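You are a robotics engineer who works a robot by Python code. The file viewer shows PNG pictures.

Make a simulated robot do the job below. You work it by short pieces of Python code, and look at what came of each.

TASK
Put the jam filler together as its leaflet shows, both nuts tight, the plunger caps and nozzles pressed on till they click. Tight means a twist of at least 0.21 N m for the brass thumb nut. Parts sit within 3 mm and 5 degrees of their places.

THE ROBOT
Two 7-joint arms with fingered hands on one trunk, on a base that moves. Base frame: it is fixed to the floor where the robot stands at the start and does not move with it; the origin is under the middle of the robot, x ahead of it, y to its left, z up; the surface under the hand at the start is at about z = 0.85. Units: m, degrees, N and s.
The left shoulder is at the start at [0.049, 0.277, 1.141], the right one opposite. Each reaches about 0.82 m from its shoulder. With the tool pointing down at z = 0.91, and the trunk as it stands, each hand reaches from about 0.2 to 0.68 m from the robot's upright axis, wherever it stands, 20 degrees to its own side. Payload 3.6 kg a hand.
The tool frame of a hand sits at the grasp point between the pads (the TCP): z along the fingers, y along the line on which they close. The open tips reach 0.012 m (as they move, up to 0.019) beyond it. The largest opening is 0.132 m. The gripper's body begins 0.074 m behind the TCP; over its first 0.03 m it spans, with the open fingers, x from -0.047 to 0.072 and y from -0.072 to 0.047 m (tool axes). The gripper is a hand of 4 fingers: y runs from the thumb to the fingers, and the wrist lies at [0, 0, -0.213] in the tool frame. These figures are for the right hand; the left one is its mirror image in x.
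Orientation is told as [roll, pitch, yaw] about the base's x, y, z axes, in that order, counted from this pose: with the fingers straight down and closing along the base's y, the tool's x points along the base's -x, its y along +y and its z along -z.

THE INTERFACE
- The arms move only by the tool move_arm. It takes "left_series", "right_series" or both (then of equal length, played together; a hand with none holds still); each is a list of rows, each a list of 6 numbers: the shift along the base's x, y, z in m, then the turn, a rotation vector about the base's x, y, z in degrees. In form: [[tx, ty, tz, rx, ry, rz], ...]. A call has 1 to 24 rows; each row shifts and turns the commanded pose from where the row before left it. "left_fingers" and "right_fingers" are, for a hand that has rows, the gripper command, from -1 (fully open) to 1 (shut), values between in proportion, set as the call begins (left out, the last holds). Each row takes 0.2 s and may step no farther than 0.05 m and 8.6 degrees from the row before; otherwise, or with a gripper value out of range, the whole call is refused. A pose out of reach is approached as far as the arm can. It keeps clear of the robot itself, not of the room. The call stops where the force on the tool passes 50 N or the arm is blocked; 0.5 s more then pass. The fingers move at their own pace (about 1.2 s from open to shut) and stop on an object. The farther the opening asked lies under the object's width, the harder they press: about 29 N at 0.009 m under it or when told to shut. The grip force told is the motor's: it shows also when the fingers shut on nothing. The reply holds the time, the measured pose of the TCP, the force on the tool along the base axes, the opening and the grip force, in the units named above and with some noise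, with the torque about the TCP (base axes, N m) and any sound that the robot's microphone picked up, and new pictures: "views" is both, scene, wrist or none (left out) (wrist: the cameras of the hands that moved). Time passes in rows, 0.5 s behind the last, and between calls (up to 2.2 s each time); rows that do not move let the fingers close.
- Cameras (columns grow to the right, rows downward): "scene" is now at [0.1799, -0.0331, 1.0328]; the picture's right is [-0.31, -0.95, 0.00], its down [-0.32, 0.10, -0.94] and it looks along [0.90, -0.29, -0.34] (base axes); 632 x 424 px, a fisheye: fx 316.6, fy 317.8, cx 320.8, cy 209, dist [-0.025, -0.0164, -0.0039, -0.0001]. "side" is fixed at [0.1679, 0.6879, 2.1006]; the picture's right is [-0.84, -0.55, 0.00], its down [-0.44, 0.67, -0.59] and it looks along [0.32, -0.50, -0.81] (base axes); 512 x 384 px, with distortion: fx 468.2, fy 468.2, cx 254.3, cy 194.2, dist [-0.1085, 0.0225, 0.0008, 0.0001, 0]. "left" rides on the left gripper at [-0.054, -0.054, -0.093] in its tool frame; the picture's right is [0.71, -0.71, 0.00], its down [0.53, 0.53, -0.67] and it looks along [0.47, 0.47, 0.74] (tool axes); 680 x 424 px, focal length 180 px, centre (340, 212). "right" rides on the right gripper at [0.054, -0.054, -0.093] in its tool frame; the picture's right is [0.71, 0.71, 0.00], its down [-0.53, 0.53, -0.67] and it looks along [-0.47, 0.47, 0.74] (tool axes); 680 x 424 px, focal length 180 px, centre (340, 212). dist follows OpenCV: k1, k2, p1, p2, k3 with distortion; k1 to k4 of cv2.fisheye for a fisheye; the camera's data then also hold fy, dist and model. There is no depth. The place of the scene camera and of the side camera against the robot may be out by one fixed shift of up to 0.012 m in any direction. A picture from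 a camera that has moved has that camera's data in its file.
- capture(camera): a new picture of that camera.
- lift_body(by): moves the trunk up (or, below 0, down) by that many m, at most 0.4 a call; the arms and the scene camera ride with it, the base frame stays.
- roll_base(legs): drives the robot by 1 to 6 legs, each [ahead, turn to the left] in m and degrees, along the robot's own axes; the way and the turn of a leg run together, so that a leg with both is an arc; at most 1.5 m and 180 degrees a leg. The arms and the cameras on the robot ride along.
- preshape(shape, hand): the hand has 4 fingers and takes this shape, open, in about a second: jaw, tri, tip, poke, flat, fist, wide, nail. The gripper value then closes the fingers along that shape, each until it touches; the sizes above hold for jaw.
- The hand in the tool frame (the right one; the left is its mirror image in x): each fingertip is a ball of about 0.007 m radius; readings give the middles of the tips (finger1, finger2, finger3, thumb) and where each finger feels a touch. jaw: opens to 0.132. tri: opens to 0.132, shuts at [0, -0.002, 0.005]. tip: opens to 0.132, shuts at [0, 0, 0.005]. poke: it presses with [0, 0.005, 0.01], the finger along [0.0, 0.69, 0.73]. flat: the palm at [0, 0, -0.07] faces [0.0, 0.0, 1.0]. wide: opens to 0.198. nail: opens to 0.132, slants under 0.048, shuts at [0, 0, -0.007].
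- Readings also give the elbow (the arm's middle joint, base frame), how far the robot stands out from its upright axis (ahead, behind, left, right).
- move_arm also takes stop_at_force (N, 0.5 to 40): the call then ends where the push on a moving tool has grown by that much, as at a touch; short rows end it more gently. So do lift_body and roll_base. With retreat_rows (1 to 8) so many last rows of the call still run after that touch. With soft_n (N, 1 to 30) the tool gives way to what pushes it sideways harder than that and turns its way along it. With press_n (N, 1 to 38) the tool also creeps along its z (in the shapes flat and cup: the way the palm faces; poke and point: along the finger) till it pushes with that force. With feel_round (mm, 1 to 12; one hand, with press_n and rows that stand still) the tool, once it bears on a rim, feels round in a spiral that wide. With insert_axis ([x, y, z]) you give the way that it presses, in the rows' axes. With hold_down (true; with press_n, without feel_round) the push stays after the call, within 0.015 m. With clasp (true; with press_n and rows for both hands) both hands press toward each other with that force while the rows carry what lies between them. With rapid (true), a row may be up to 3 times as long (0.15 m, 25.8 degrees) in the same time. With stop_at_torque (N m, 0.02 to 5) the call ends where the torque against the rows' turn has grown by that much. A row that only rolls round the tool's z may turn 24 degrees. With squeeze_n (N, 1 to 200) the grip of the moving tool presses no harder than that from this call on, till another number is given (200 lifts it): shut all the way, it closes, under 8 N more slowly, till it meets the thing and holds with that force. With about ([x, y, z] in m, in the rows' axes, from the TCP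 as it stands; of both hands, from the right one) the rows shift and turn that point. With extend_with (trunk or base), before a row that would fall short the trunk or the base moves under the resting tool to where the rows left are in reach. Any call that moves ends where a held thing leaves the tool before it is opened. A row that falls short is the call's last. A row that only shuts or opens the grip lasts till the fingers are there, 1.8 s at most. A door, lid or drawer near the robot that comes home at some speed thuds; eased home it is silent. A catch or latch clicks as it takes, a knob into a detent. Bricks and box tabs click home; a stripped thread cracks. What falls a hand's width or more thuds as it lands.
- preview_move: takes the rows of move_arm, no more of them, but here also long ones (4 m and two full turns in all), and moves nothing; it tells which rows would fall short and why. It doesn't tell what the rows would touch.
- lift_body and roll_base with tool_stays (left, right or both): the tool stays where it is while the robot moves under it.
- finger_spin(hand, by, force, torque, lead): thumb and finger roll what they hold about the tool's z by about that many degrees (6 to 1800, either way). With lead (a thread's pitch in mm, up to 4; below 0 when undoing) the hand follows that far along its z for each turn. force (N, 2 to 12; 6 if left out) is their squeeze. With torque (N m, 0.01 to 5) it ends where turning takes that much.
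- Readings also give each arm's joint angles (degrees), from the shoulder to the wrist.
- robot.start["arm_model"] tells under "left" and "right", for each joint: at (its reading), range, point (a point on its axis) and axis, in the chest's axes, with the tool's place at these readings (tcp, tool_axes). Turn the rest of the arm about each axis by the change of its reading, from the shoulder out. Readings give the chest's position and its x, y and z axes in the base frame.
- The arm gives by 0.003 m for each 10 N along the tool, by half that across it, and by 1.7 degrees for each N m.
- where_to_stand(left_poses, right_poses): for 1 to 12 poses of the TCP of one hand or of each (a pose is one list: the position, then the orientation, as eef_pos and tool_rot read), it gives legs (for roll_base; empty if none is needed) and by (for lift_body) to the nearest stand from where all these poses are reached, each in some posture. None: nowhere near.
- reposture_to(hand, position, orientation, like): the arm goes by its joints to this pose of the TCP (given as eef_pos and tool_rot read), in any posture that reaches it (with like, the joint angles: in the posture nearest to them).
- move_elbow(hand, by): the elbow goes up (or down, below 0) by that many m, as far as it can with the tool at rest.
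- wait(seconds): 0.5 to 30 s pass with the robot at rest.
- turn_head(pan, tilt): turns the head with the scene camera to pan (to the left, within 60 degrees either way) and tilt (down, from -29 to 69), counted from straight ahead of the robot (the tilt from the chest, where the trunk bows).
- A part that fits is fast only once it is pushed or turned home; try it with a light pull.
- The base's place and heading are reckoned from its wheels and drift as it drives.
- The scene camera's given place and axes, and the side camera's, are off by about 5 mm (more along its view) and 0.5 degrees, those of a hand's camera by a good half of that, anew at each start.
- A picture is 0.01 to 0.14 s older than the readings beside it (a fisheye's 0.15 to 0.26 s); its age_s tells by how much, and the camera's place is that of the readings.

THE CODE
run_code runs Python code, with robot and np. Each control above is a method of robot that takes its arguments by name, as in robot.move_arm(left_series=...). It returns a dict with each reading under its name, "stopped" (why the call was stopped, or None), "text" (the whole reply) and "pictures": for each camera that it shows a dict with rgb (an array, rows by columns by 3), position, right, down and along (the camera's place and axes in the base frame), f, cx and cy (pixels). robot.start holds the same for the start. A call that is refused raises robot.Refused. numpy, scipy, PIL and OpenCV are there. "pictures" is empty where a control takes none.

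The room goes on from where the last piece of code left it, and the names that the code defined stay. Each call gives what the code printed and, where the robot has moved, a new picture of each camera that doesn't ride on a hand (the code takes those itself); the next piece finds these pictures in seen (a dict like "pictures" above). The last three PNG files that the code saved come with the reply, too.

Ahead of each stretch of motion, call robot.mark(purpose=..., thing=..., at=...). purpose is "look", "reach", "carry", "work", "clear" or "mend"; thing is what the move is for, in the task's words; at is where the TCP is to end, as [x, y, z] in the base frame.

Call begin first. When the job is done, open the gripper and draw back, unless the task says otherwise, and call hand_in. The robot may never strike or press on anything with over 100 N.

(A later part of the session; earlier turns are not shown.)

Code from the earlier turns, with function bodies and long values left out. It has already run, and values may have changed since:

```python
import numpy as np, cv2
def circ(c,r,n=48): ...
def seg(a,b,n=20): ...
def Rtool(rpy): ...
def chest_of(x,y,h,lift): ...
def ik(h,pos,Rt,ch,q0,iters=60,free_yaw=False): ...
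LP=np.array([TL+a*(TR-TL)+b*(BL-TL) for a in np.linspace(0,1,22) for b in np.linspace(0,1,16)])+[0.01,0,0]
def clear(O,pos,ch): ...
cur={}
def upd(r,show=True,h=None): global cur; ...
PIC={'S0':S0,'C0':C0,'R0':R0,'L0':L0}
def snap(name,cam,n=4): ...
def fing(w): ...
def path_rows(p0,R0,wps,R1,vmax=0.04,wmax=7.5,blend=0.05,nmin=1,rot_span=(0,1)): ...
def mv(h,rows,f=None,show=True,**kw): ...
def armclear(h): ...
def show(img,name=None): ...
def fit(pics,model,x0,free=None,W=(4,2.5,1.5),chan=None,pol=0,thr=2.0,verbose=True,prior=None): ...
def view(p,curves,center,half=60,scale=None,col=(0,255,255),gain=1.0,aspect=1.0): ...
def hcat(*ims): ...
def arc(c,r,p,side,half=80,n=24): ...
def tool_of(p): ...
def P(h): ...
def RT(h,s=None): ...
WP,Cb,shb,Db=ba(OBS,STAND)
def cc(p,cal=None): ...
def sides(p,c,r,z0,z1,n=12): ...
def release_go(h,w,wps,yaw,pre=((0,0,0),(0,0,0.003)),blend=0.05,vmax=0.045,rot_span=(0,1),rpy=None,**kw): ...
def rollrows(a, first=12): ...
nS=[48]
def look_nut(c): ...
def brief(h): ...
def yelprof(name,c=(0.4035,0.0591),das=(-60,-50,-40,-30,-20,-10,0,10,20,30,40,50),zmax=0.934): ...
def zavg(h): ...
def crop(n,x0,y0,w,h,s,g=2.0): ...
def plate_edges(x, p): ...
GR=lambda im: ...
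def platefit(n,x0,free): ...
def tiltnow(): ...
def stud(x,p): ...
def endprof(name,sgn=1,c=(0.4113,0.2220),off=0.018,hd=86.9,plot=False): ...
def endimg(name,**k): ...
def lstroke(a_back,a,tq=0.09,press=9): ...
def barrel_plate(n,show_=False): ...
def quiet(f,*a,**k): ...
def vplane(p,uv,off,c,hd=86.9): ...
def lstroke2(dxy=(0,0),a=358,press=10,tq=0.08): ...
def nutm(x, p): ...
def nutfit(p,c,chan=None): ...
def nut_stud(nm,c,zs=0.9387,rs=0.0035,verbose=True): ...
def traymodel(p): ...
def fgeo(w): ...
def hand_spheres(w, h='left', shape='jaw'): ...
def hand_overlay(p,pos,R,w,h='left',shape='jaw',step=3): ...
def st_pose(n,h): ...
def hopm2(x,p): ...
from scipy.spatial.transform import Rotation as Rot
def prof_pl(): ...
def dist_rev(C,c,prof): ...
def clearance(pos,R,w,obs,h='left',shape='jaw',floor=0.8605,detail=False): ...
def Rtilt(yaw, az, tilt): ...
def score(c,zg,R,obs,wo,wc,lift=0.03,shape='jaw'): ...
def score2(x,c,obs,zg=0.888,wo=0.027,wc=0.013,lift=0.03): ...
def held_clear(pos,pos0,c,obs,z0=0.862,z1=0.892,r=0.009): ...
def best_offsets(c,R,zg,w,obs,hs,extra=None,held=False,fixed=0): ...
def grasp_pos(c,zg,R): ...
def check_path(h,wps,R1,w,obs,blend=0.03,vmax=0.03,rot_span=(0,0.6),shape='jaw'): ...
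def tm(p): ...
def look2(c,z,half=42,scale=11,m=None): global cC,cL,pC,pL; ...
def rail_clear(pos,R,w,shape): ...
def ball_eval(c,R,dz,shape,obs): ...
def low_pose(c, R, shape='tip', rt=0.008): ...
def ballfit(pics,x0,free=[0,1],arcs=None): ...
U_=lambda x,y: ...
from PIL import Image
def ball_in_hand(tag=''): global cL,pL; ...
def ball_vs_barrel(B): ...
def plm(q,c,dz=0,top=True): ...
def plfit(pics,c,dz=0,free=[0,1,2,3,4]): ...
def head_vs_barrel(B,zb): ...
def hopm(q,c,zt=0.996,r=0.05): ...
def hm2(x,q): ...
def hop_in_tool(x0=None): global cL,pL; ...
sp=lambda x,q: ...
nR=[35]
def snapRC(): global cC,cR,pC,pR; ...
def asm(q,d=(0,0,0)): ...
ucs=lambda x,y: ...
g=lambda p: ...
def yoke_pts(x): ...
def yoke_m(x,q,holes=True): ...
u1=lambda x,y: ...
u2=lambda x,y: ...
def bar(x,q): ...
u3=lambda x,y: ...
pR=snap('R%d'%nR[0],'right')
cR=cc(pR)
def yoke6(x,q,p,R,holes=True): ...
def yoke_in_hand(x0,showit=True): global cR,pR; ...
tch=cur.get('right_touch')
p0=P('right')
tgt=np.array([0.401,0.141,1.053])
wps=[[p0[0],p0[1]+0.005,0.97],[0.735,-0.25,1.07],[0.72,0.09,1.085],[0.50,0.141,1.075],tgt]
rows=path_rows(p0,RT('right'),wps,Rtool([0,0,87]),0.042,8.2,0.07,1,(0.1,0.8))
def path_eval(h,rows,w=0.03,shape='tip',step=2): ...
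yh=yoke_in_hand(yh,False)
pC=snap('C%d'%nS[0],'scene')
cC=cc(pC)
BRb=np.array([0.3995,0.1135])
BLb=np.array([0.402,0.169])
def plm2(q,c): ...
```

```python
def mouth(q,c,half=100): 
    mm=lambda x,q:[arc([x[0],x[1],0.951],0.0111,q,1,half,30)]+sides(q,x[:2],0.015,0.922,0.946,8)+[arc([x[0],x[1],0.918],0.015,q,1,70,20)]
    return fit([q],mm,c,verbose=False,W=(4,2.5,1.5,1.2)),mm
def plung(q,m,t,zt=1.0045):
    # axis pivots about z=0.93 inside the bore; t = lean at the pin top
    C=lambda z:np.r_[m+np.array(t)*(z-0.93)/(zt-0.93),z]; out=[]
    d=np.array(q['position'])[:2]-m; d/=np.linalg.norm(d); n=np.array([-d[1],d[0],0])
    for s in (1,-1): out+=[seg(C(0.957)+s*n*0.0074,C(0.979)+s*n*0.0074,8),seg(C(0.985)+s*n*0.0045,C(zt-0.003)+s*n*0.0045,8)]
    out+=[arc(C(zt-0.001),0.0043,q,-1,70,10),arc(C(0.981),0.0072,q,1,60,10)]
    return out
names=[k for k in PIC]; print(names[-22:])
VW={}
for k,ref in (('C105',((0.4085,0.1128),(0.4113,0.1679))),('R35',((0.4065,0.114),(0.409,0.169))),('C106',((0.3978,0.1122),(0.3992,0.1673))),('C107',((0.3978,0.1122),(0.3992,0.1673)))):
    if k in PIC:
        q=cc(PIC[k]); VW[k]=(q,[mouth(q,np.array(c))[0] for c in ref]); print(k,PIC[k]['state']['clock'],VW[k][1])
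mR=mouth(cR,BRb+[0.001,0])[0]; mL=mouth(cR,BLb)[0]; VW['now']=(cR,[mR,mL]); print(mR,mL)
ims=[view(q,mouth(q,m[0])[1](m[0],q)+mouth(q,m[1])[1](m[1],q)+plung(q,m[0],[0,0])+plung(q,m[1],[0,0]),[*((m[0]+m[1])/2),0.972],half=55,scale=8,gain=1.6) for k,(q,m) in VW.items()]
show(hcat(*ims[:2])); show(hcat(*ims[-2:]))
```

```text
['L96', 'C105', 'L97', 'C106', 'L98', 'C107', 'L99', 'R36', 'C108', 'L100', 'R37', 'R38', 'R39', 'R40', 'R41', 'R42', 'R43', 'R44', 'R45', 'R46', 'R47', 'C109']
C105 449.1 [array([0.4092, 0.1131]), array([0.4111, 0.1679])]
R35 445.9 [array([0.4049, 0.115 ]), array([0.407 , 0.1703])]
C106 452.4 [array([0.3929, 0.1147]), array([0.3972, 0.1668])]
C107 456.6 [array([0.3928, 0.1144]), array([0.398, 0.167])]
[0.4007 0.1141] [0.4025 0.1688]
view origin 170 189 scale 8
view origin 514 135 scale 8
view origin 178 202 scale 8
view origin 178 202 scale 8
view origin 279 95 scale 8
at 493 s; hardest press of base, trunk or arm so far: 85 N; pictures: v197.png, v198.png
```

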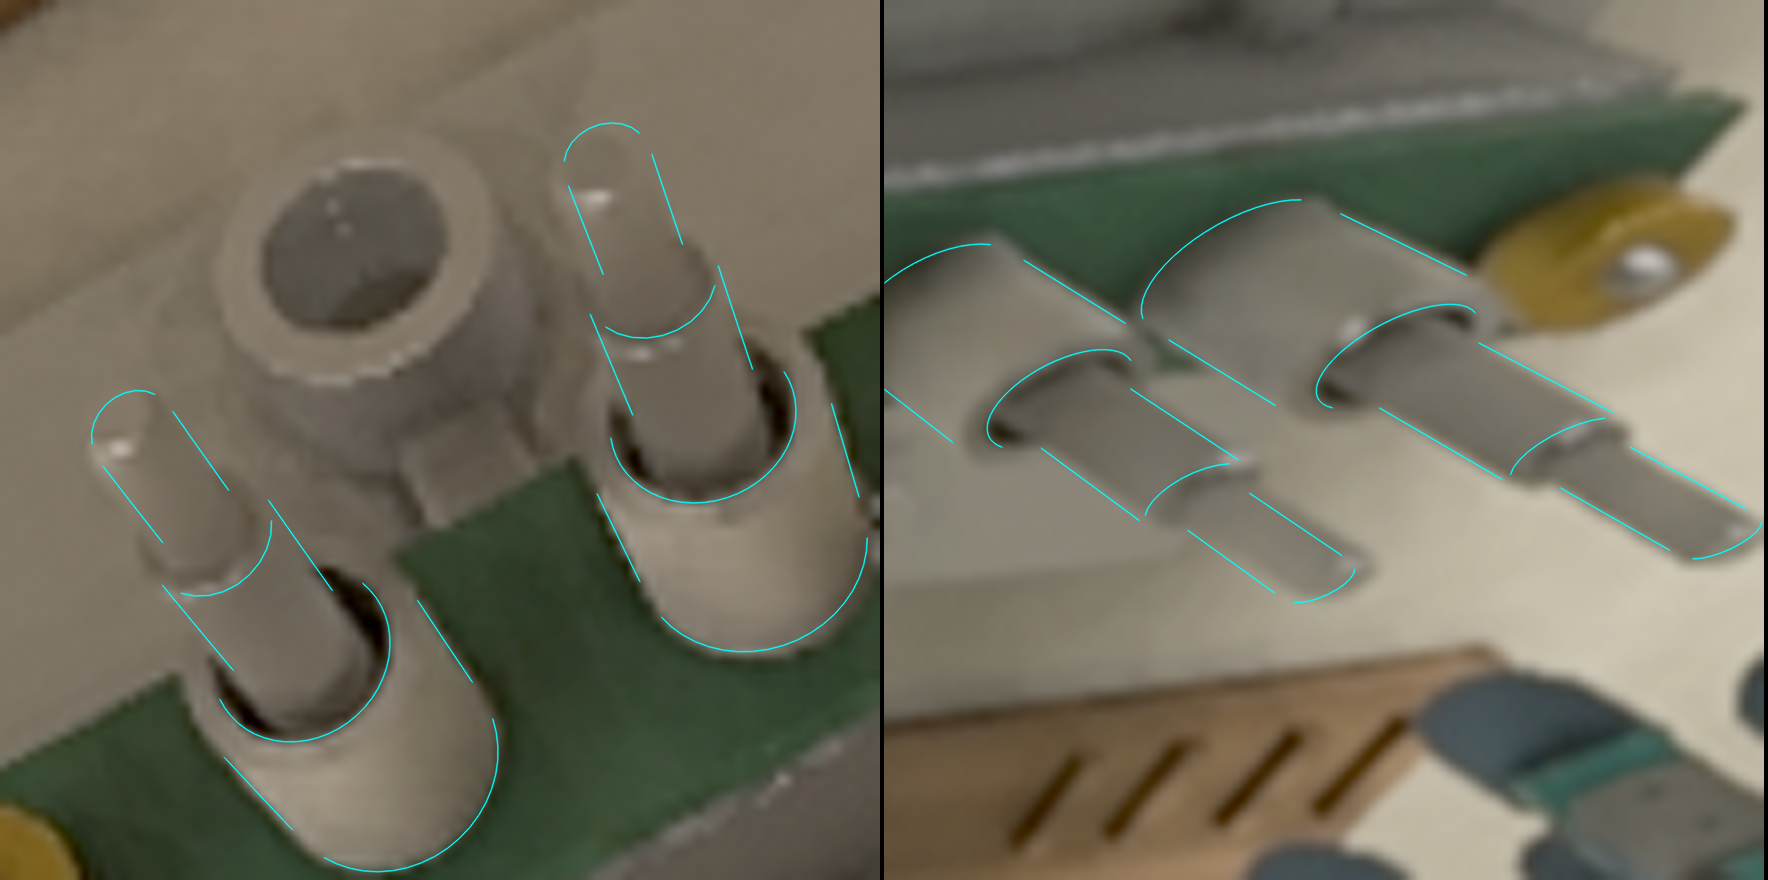

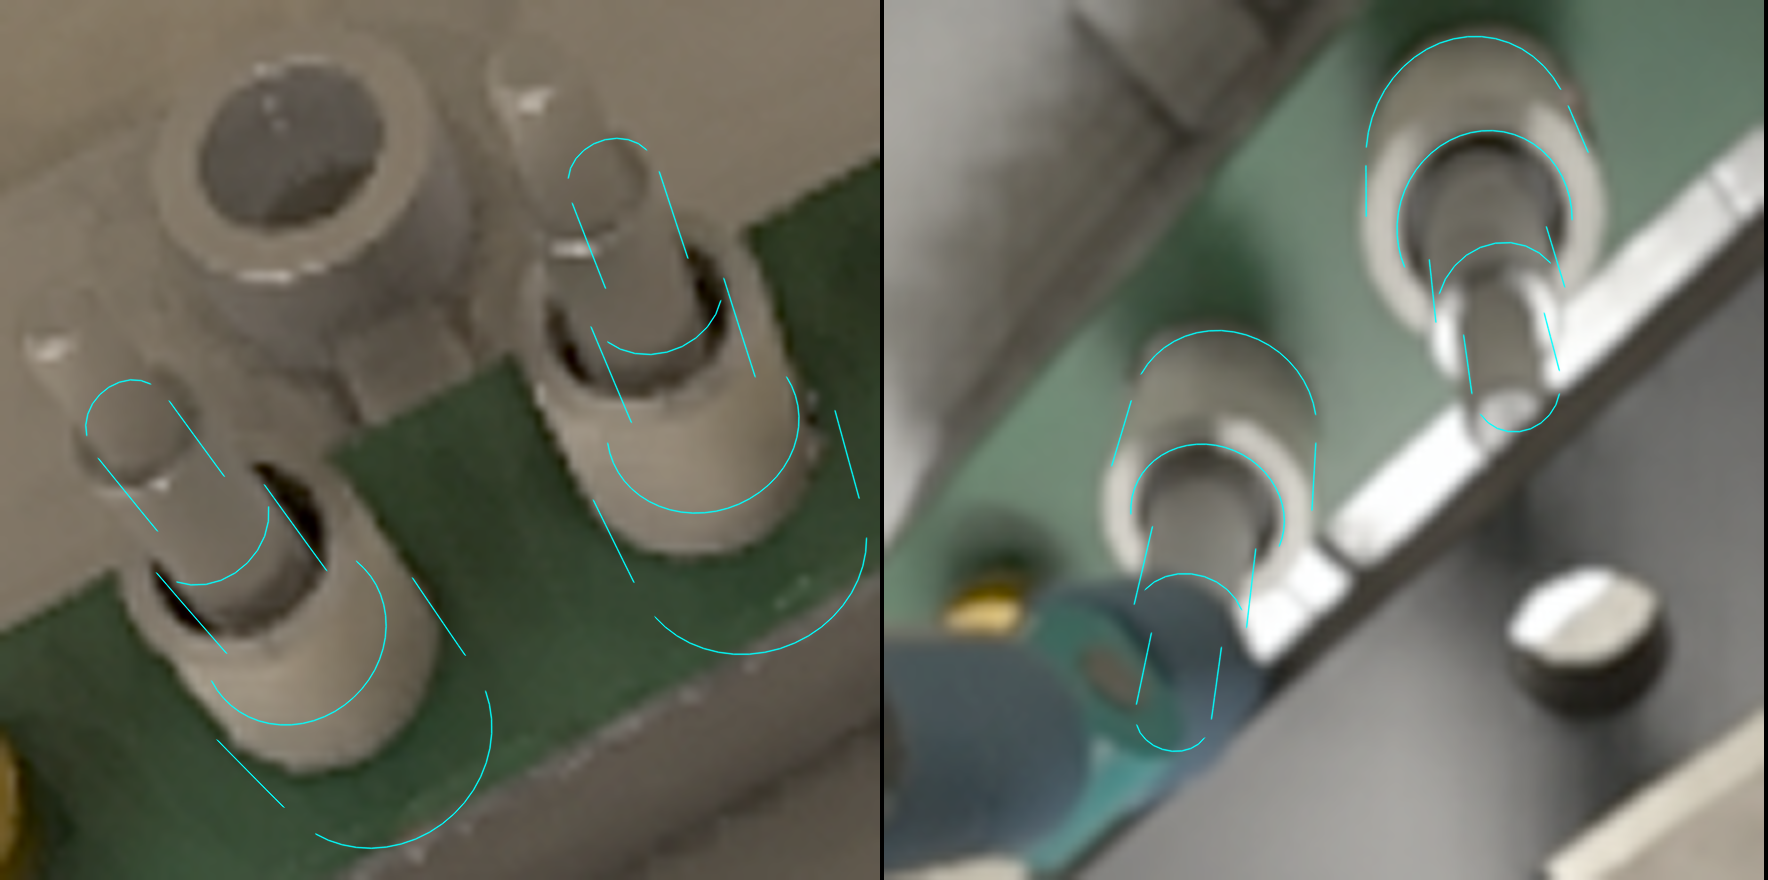

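```python
VW.pop('C106'); VW.pop('C107')
for k in ('C108','C109'):
    q=cc(PIC[k]); VW[k]=(q,[mouth(q,np.array(c))[0] for c in ((0.3978,0.1122),(0.3992,0.1673))]); print(k,VW[k][1])
lean=[]
for j in (0,1):
    ks=[k for k in VW if not (k=='now' and j==1)]
    mp={id(VW[k][0]):VW[k][1][j] for k in ks}
    x=fit([VW[k][0] for k in ks],lambda x,q:plung(q,mp[id(q)],x[:2],x[2]),[0,0.001,1.0045],W=(2.5,1.5,1.2),thr=1.5); lean.append(x)
ims=[view(q,plung(q,m[0],lean[0][:2],lean[0][2])+plung(q,m[1],lean[1][:2],lean[1][2]),[*((m[0]+m[1])/2),0.978],half=55,scale=8,gain=1.6) for k,(q,m) in VW.items()]
show(hcat(*ims[:2])); show(hcat(ims[2],ims[4]))
p,R=tool_of(pR); c=p+R@yh[:3]; a=(R@Rot.from_rotvec(yh[3:6]).as_matrix())[:,0]
print('holes (right cam)',c+a*0.02775,c-a*0.02775)
print('pins (right cam)',mR+lean[0][:2],mL+lean[1][:2])
qC=VW['C109'][0]
xs=fit([qC],lambda x,q:yoke6(x,q,p,R),yh+np.r_[R.T@[-0.002,-0.001,0],0,0,0],free=[0,1,5],W=(4,2.5,1.5),thr=1.5)
c2_=p+R@xs[:3]; a2=(R@Rot.from_rotvec(xs[3:6]).as_matrix())[:,0]
print('holes (scene)',c2_+a2*0.02775,c2_-a2*0.02775); print('pins (scene)',VW['C109'][1][0]+lean[0][:2],VW['C109'][1][1]+lean[1][:2])
show(view(qC,yoke6(xs,qC,p,R),c2_,half=70,scale=6,gain=1.8,aspect=1.5))
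```

```text
C108 [array([0.3983, 0.1127]), array([0.4002, 0.1676])]
C109 [array([0.4003, 0.1131]), array([0.4019, 0.1677])]
fit [-0.0006  0.0019  1.0048] n 252 mad 0.37
fit [0.0015 0.0009 1.0051] n 203 mad 0.39
view origin 169 186 scale 8
view origin 518 137 scale 8
view origin 279 98 scale 8
view origin 330 166 scale 8
view origin 331 165 scale 8
holes (right cam) [0.3987 0.1136 1.0518] [0.4013 0.1691 1.0516]
pins (right cam) [0.4001 0.1161] [0.404  0.1698]
fit [ 0.0017  0.0007 -0.      0.      0.0036  0.0124] n 120 mad 0.29
holes (scene) [0.3982 0.1118 1.0518] [0.4018 0.1672 1.0516]
pins (scene) [0.3997 0.115 ] [0.4034 0.1686]
view origin 297 93 scale 6
at 493 s; hardest press of base, trunk or arm so far: 85 N; pictures: v199.png, v200.png, v201.png
```

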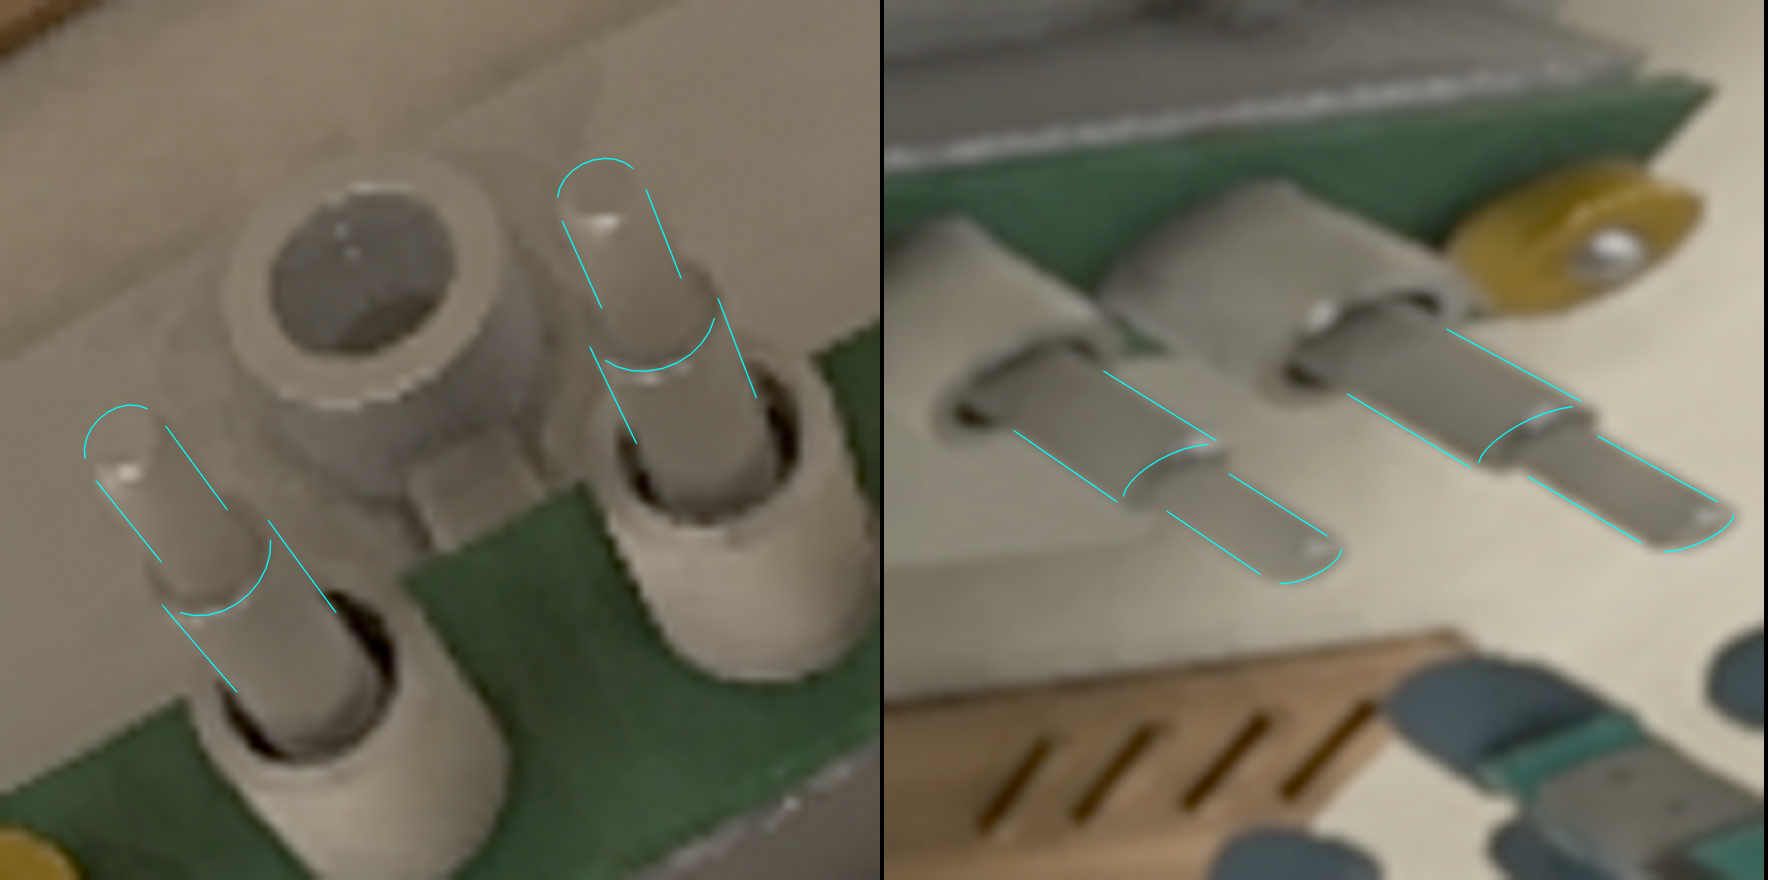

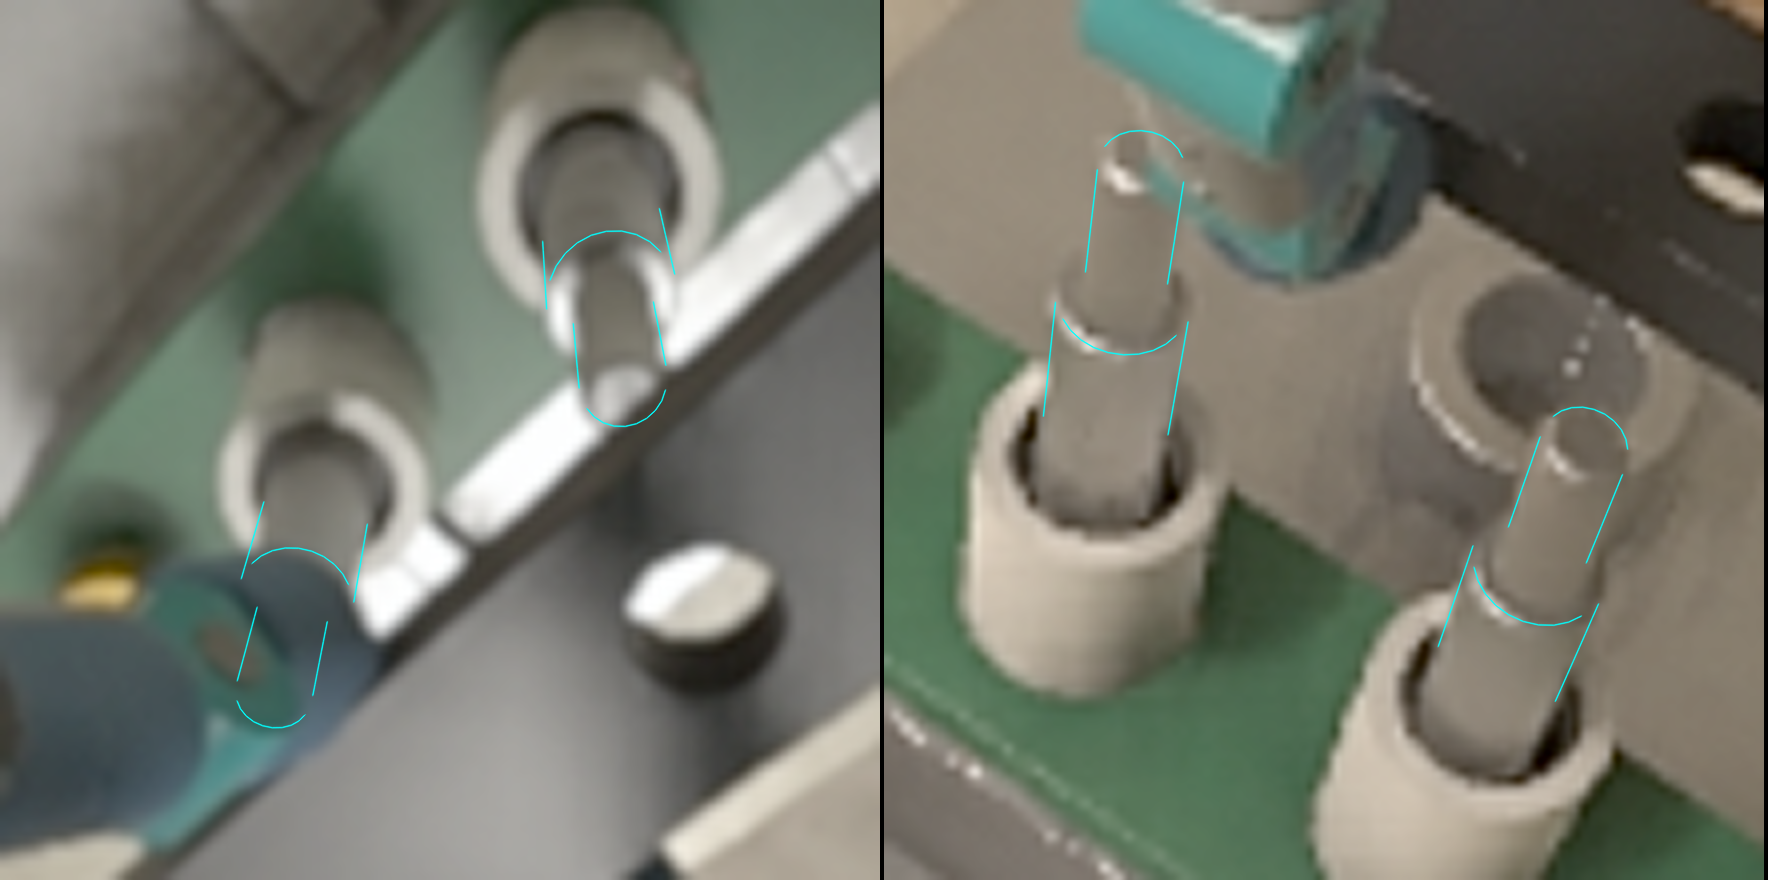

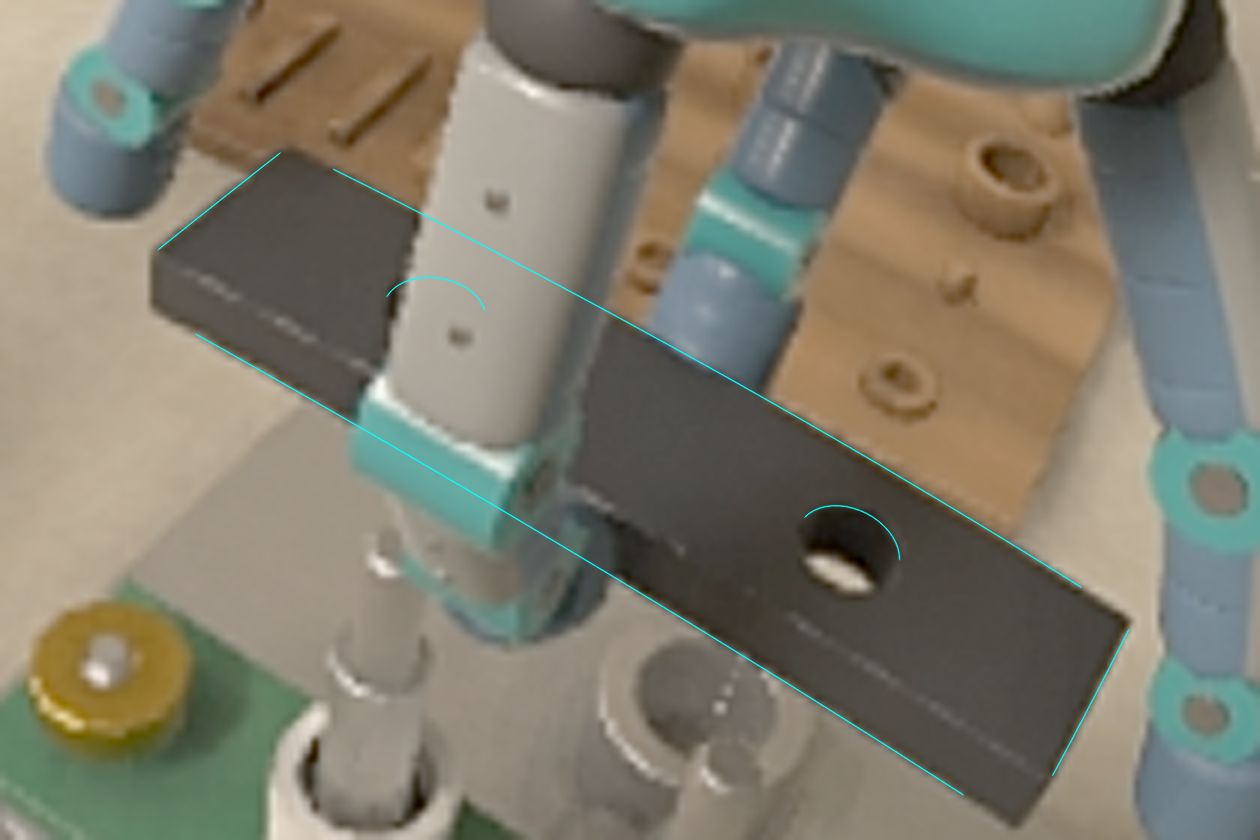

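```python
mv('right',[[0.0012,0.0013,-0.018,0,0,-0.6],[0.0006,0.0006,-0.012,0,0,-0.3],[0,0,-0.004]],show=False); brief('right')
mv('right',[[0,0,-0.002]]*5+[[0,0,-0.004]]*4+[[0,0,-0.002]]*3,show=False,stop_at_force=2.0); brief('right'); print(zavg('right'))
yh2=yoke_in_hand(yh,False); nS[0]+=1; pC=snap('C%d'%nS[0],'scene'); cC=cc(pC)
show(hcat(view(cR,[],[0.401,0.141,0.99],half=75,scale=6,gain=1.8),view(cC,[],[0.401,0.141,0.99],half=75,scale=6,gain=1.8)))
```

```text
t 493.9 stop None pos [0.4032, 0.1434, 1.017] rot [0.4, -0.1, 86.3] F [-0.4, 0.2, -0.6] M [0.01, 0.0, -0.02] w 0.0243 elbow [0.5813, -0.0889, 1.2319] q7 -43.5 touch [None, [0.0002, 0.0135, 0.0051], None, [0.0003, -0.0143, 0.0047]] None
t 496.7 stop stopped in row 12 (right hand): the force on the tool changed by as much as was asked; the commanded pose now lies on the row's line, as far along as the tool got pos [0.4024, 0.1438, 0.9911] rot [0.4, -0.2, 86.3] F [-0.7, -0.8, 3.5] M [-0.01, -0.02, 0.05] w 0.0243 elbow [0.5709, -0.0917, 1.22] q7 -44.8 touch [None, [-0.0002, 0.0147, 0.0053], None, [-0.0007, -0.0129, 0.0051]] None
0.9911843675621965
yoke top centre in tool [-0.0001  0.0007 -0.0008] rot deg [ 0.    0.99 -0.48]
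view origin 263 122 scale 6
view origin 312 137 scale 6
at 497 s; hardest press of base, trunk or arm so far: 85 N; pictures: scene, side, v202.png
```

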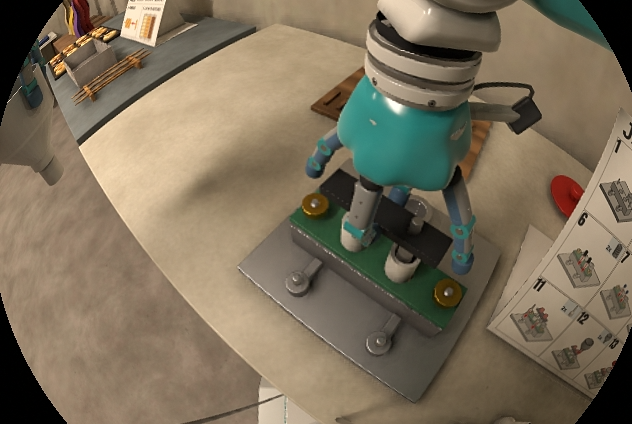

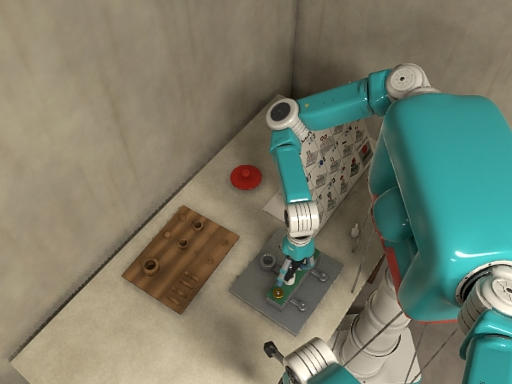

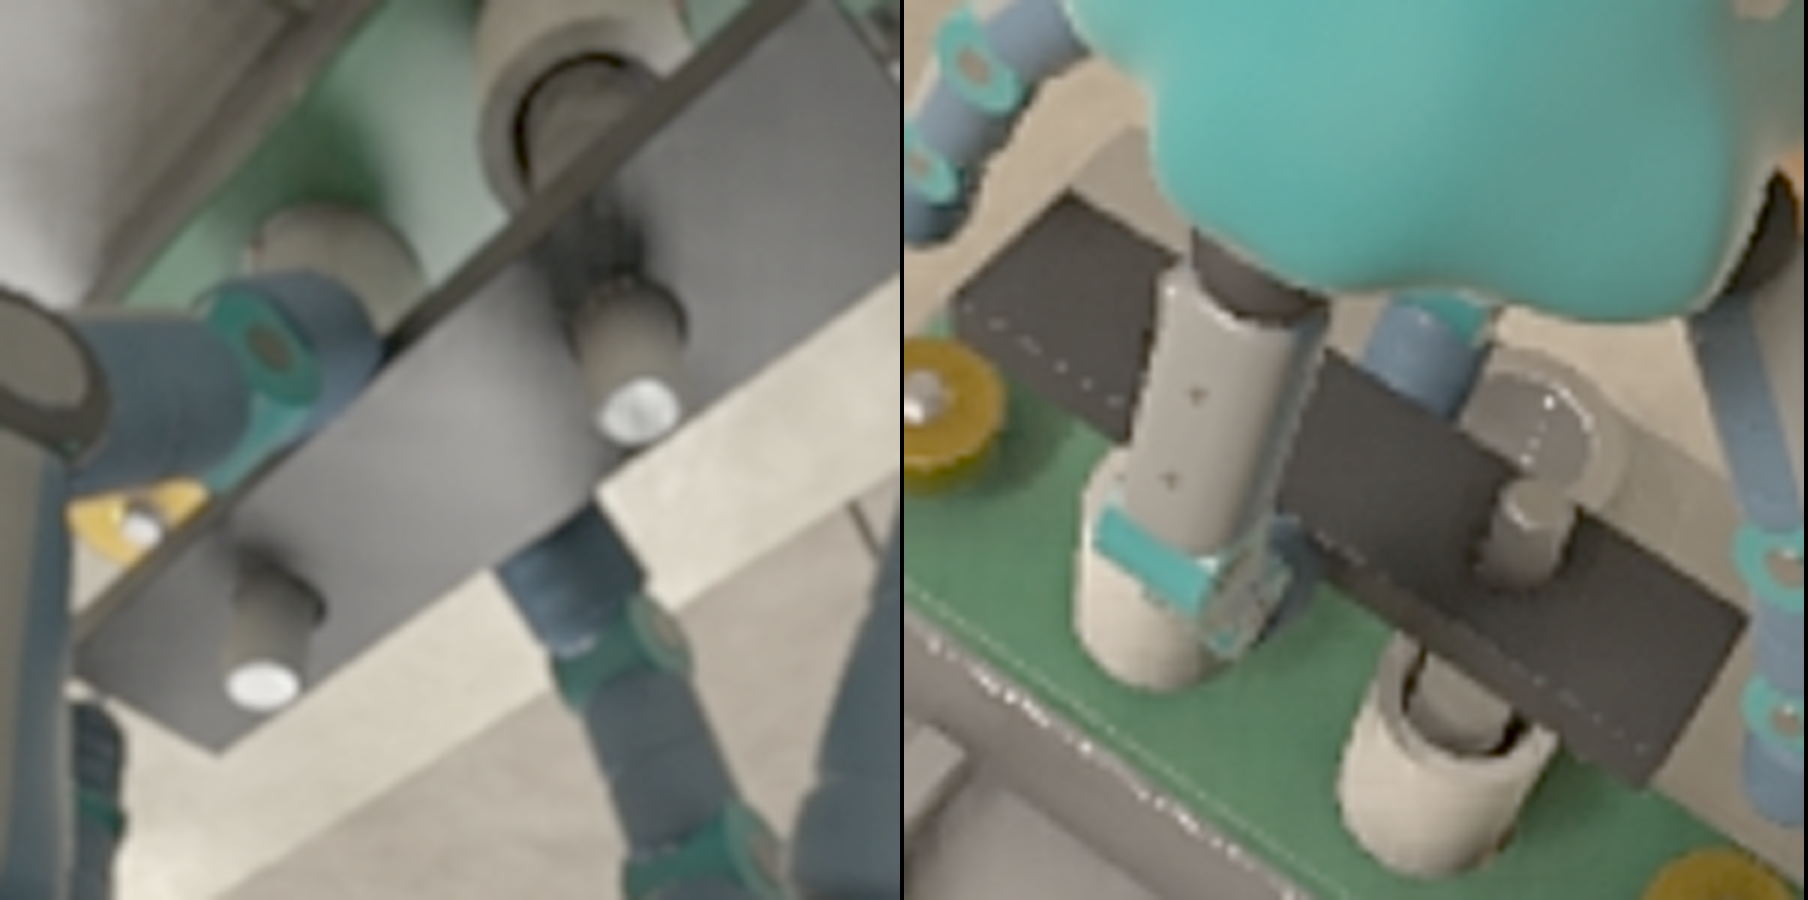

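```python
mv('right',[[-0.0005,-0.0014,0.0005]],show=False)
robot.mark(purpose='clear',thing='yoke',at=[0.42,0.142,1.05])
release_go('right',0.05,[[None,None,1.03],[0.43,0.142,1.065]],80,pre=((0,0,0),(0,0,0),(0,0,0.006)),vmax=0.03,blend=0.015,rot_span=(0.6,1),show=False); brief('right')
qs=[cc(PIC[k]) for k in ('R37','R43','R46')]
def capm(x,q):
    c=x[:2]; r0,r1,z1=x[2:5]; d=np.array(q['position'])[:2]-c; d/=np.linalg.norm(d); n=np.array([-d[1],d[0],0])
    return [arc([c[0],c[1],0.85],r0,q,1,80,16),arc([c[0],c[1],z1],r1,q,-1,80,16)]+[seg(np.r_[c,0.853]+s*n*r0,np.r_[c,z1-0.003]+s*n*r1,8) for s in (1,-1)]
x0=[0.675,-0.2666,0.012,0.012,0.874]
show(hcat(*[view(q,capm(x0,q),[0.675,-0.2666,0.862],half=30,scale=10,gain=1.8) for q in qs]))
```

```text
t 500.1 stop None pos [0.4316, 0.1421, 1.0659] rot [0.3, 0.0, 80.1] F [0.0, -0.4, -0.6] M [0.02, 0.0, 0.01] w 0.0505 elbow [0.5969, -0.0965, 1.2618] q7 -39.8 touch None None
view origin 355 86 scale 10
view origin 454 204 scale 10
view origin 457 190 scale 10
at 500 s; hardest press of base, trunk or arm so far: 85 N; pictures: scene, side, v203.png
```

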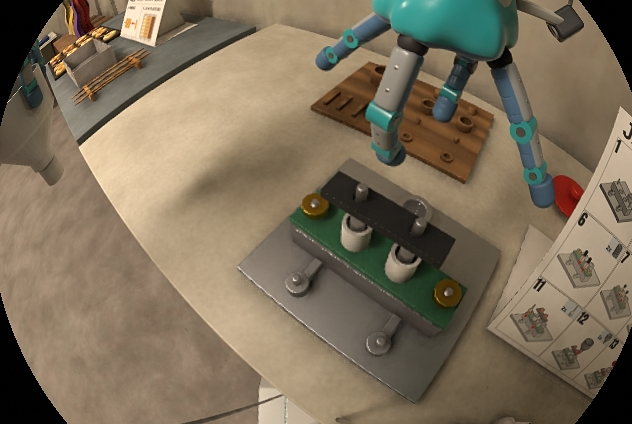

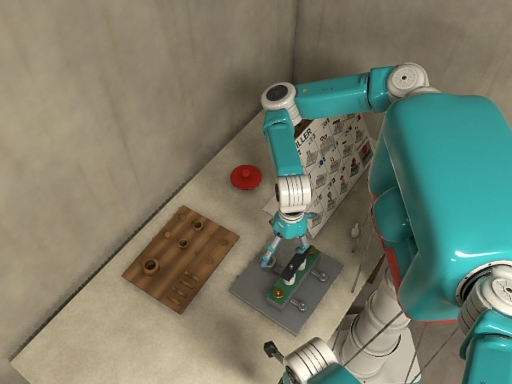

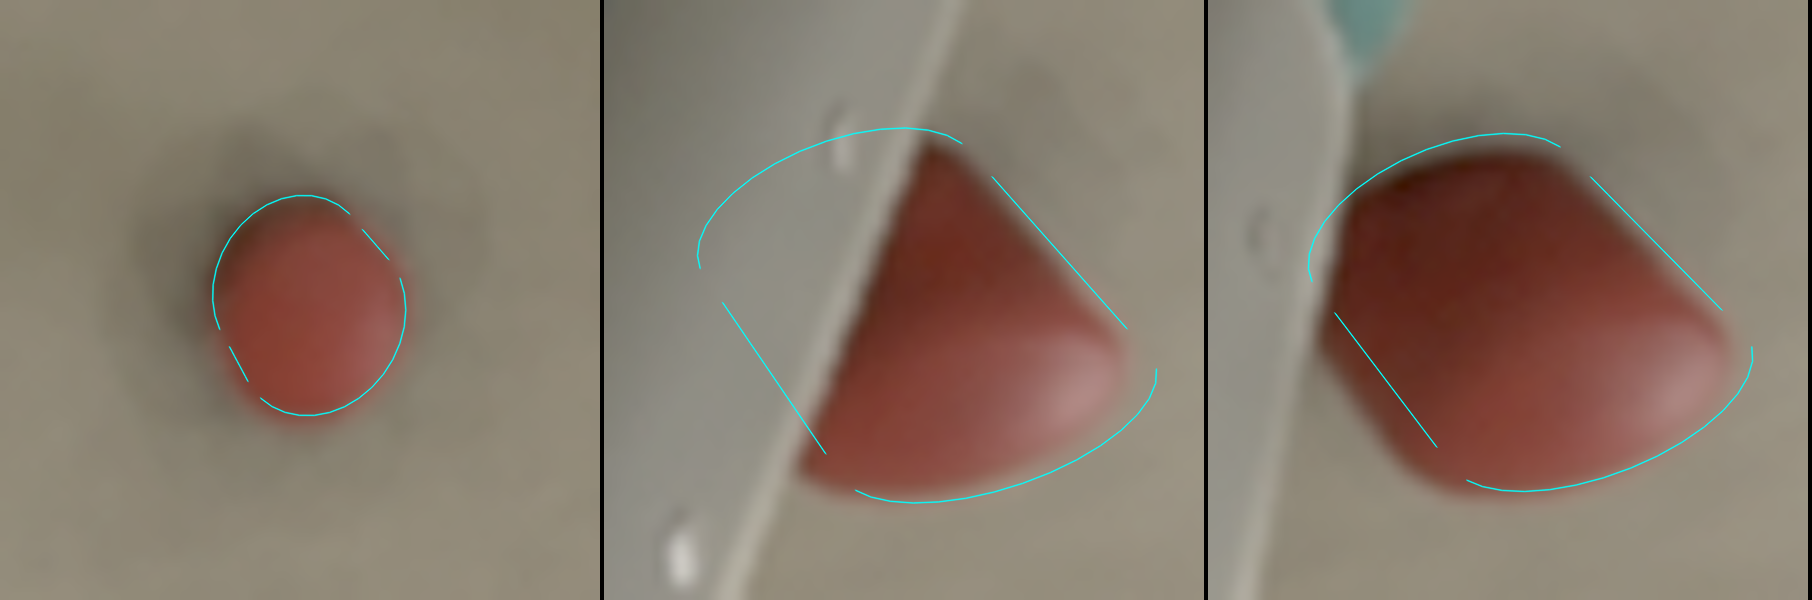

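```python
CP2=np.array([0.6765,-0.2655]); p0=P('right')
wps=[[0.55,0.142,1.08],[0.715,0.09,1.08],[0.715,-0.20,1.03],[CP2[0]+0.004,CP2[1],0.96],[CP2[0],CP2[1],0.905]]
rows=path_rows(p0,RT('right'),wps,Rtool([0,0,42]),0.042,8.2,0.07,1,(0.1,0.8))
print(len(rows),robot.preview_move(right_series=rows+[[0,0,-0.036,0,0,0]])['text'])
path_eval('right',rows+[[0,0,-0.036,0,0,0]],0.05,'jaw')
```

```text
20 every row is in reach
right fingertips at the last pose, as now bent (base frame): [[0.604, -0.33, 0.879], [0.654, -0.242, 0.865], [0.747, -0.202, 0.879], [0.697, -0.29, 0.865]]
[0.0, 0.445, 0.142, 1.067, 0.0, 0.162, 0.115, 0.429, 0.126, -36.0]
[2.0, 0.51, 0.141, 1.075, 0.0, 0.137, 0.179, 0.429, 0.1, -48.0]
[4.0, 0.589, 0.129, 1.08, 0.0, 0.112, 0.217, 0.429, 0.096, -58.0]
[6.0, 0.664, 0.105, 1.08, 0.0, 0.11, 0.244, 0.429, 0.098, -67.0]
[8.0, 0.712, 0.046, 1.072, 0.0, 0.1, 0.264, 0.4, 0.1, -71.0]
[10.0, 0.715, -0.032, 1.059, 0.0, 0.081, 0.277, 0.332, 0.087, -69.0]
[12.0, 0.715, -0.11, 1.046, 0.0, 0.085, 0.291, 0.273, 0.092, -69.0]
[14.0, 0.711, -0.187, 1.026, 0.0, 0.086, 0.308, 0.229, 0.097, -71.0]
[16.0, 0.691, -0.245, 0.979, 0.0, 0.068, 0.319, 0.207, 0.081, -74.0]
[18.0, 0.678, -0.265, 0.918, 0.0, 0.046, 0.321, 0.205, 0.051, -75.0]
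[20.0, 0.676, -0.266, 0.869, 0.0, 0.021, 0.318, 0.212, 0.059, -76.0]
[20.0, 0.676, -0.266, 0.869, 0.0, 0.021, 0.318, 0.212, 0.059, -76.0]
at 500 s; hardest press of base, trunk or arm so far: 85 N; pictures: scene, side
```

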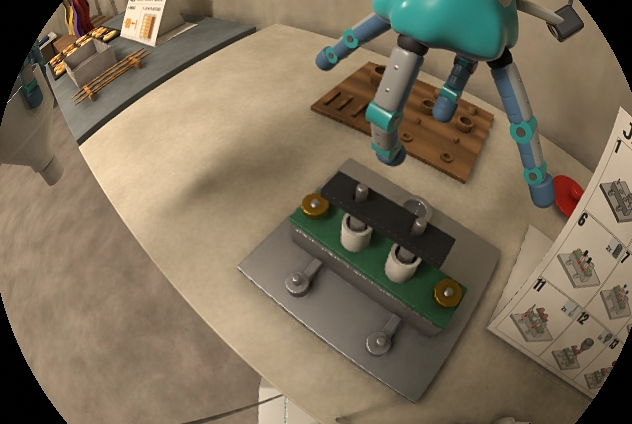

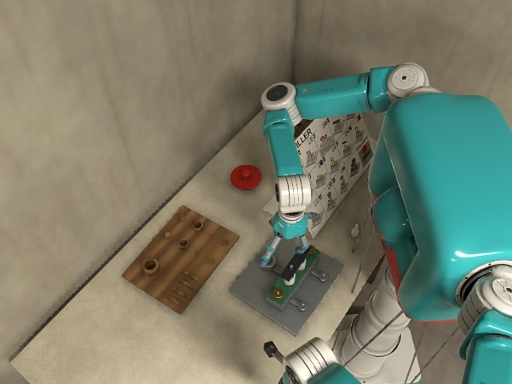

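```python
print(armclear('right'))
robot.mark(purpose='reach',thing='first plunger cap',at=[CP2[0],CP2[1],0.869])
upd(robot.preshape(shape='jaw',hand='right'),False)
mv('right',rows[:15],f=fing(0.05),show=False); brief('right'); print(armclear('right'))
nR[0]+=1; pR1=snap('R%d'%nR[0],'right'); cR1=cc(pR1)
```

```text
[0.089 0.103 0.42 ]
t 504.5 stop None pos [0.7099, -0.1871, 1.0276] rot [0.0, -0.3, 43.4] F [0.9, -0.8, 0.0] M [0.0, 0.01, 0.01] w 0.0495 elbow [0.5603, -0.4063, 1.3632] q7 -71.4 touch None None
[0.084 0.306 0.214]
at 505 s; hardest press of base, trunk or arm so far: 85 N; pictures: scene, side
```

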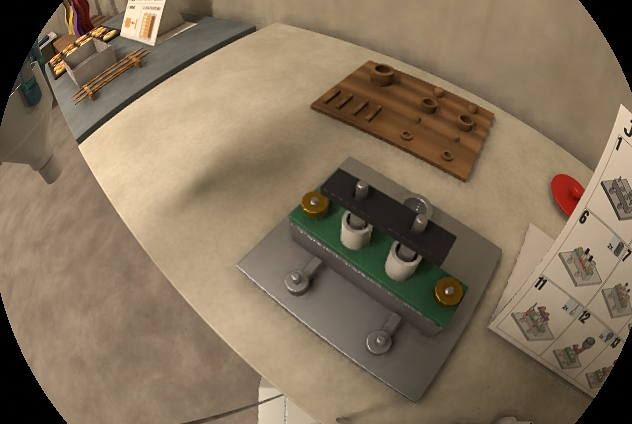

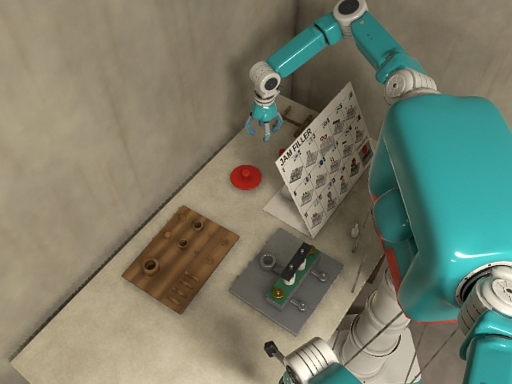

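```python
mv('right',rows[15:],show=False); brief('right'); print(armclear('right'))
nR[0]+=1; pR=snap('R%d'%nR[0],'right'); cR=cc(pR)
def capm(x,q):
    c=x[:2]; r0,r1,z1=x[2:5]; z0=x[5]; d=np.array(q['position'])[:2]-c; d/=np.linalg.norm(d); n=np.array([-d[1],d[0],0])
    return [arc([c[0],c[1],z0],r0,q,1,80,16),arc([c[0],c[1],z1],r1,q,-1,70,16)]+sides(q,c,r0,z0+0.002,z1-0.004,8)
RED=[1,-0.5,-0.5]
xc=fit([cR]+qs[1:],capm,[*CP2,0.0125,0.0115,0.873,0.85],free=[0,1,2,3,4],W=(4,2.5,1.5),chan=RED)
p,R=tool_of(pR); print(p,xc[:2]-p[:2])
show(hcat(view(cR,capm(xc,cR),[*CP2,0.865],half=60,scale=7,gain=1.8),view(qs[2],capm(xc,qs[2]),[*CP2,0.862],half=30,scale=14,gain=1.8)))
```

```text
t 506.0 stop None pos [0.6744, -0.2655, 0.9059] rot [-0.3, -0.1, 42.2] F [1.3, -0.3, 0.3] M [-0.03, -0.02, 0.0] w 0.0495 elbow [0.5406, -0.4245, 1.321] q7 -74.2 touch None None
[0.033 0.317 0.195]
fit [ 0.6766 -0.2633  0.0133  0.0125  0.8714  0.85  ] n 122 mad 0.3
[ 0.6754 -0.2649  0.9058] [0.0012 0.0017]
view origin 274 109 scale 7
view origin 455 192 scale 14
at 506 s; hardest press of base, trunk or arm so far: 85 N; pictures: scene, side, v204.png
```

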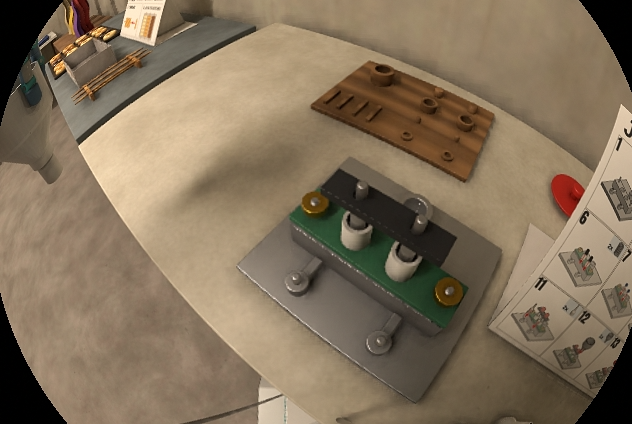

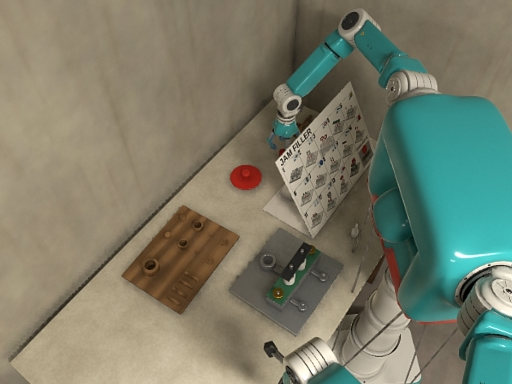

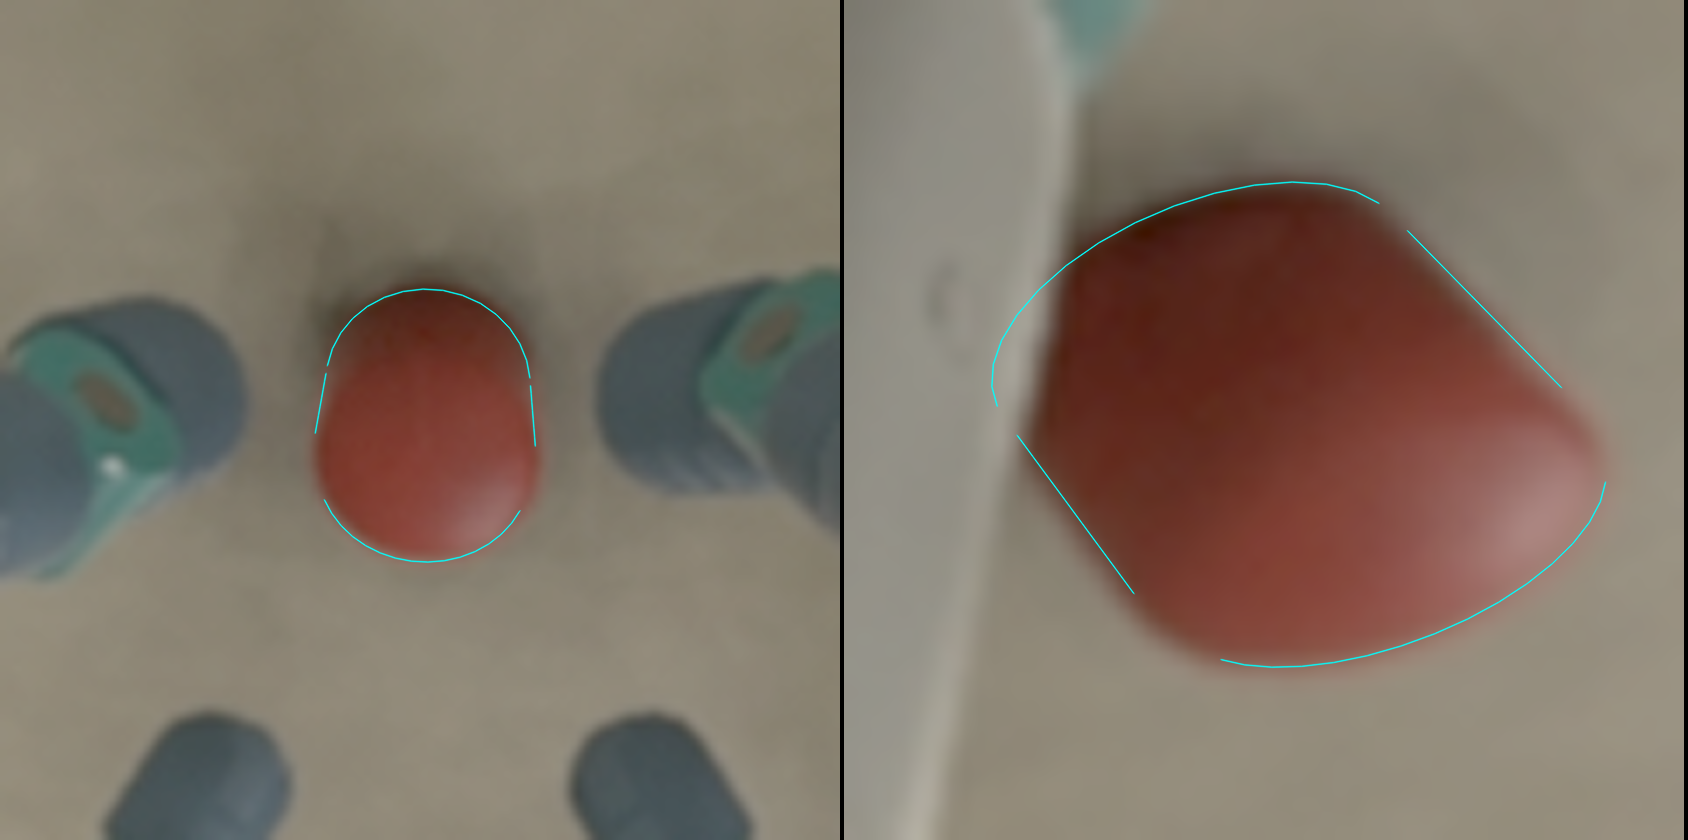

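```python
ch=(np.array(cur['chest position']),np.array(cur['chest axes']))
q,err,O=ik('right',[0.6766,-0.2635,0.8685],Rtool([0,0,42]),ch,cur['right_joint angles'],iters=10)
pts=seg(O[3],O[5],20); d=np.linalg.norm(pts[:,None]-LP[None],axis=2); i,j=np.unravel_index(d.argmin(),d.shape); print(err,O[3],O[5],i,pts[i],LP[j],d.min(),len(LP))
# exact distance to the leaflet's top edge
a,b=WP['leafTL']+[-0.003,-0.001,0],WP['leafTR']+[-0.003,-0.001,0]; E=seg(a,b,200); print(np.round(np.linalg.norm(pts[:,None]-E[None],axis=2).min(1),3))
pS=snap('S7','side'); Image.fromarray(pS['rgb'][0:200,240:440]).resize((1200,1200),Image.LANCZOS).save('a.png')
```

```text
1.5884474343727006e-16 [ 0.5428 -0.4134  1.2897] [ 0.6767 -0.2635  1.0813] 12 [ 0.6273 -0.3187  1.1581] [ 0.569  -0.3108  1.1261] 0.06699191114408497 352
[0.177 0.166 0.155 0.144 0.134 0.124 0.115 0.107 0.1   0.093 0.088 0.085 0.084 0.084 0.087 0.091 0.097 0.104 0.112 0.12 ]
at 506 s; hardest press of base, trunk or arm so far: 85 N; pictures: a.png
```

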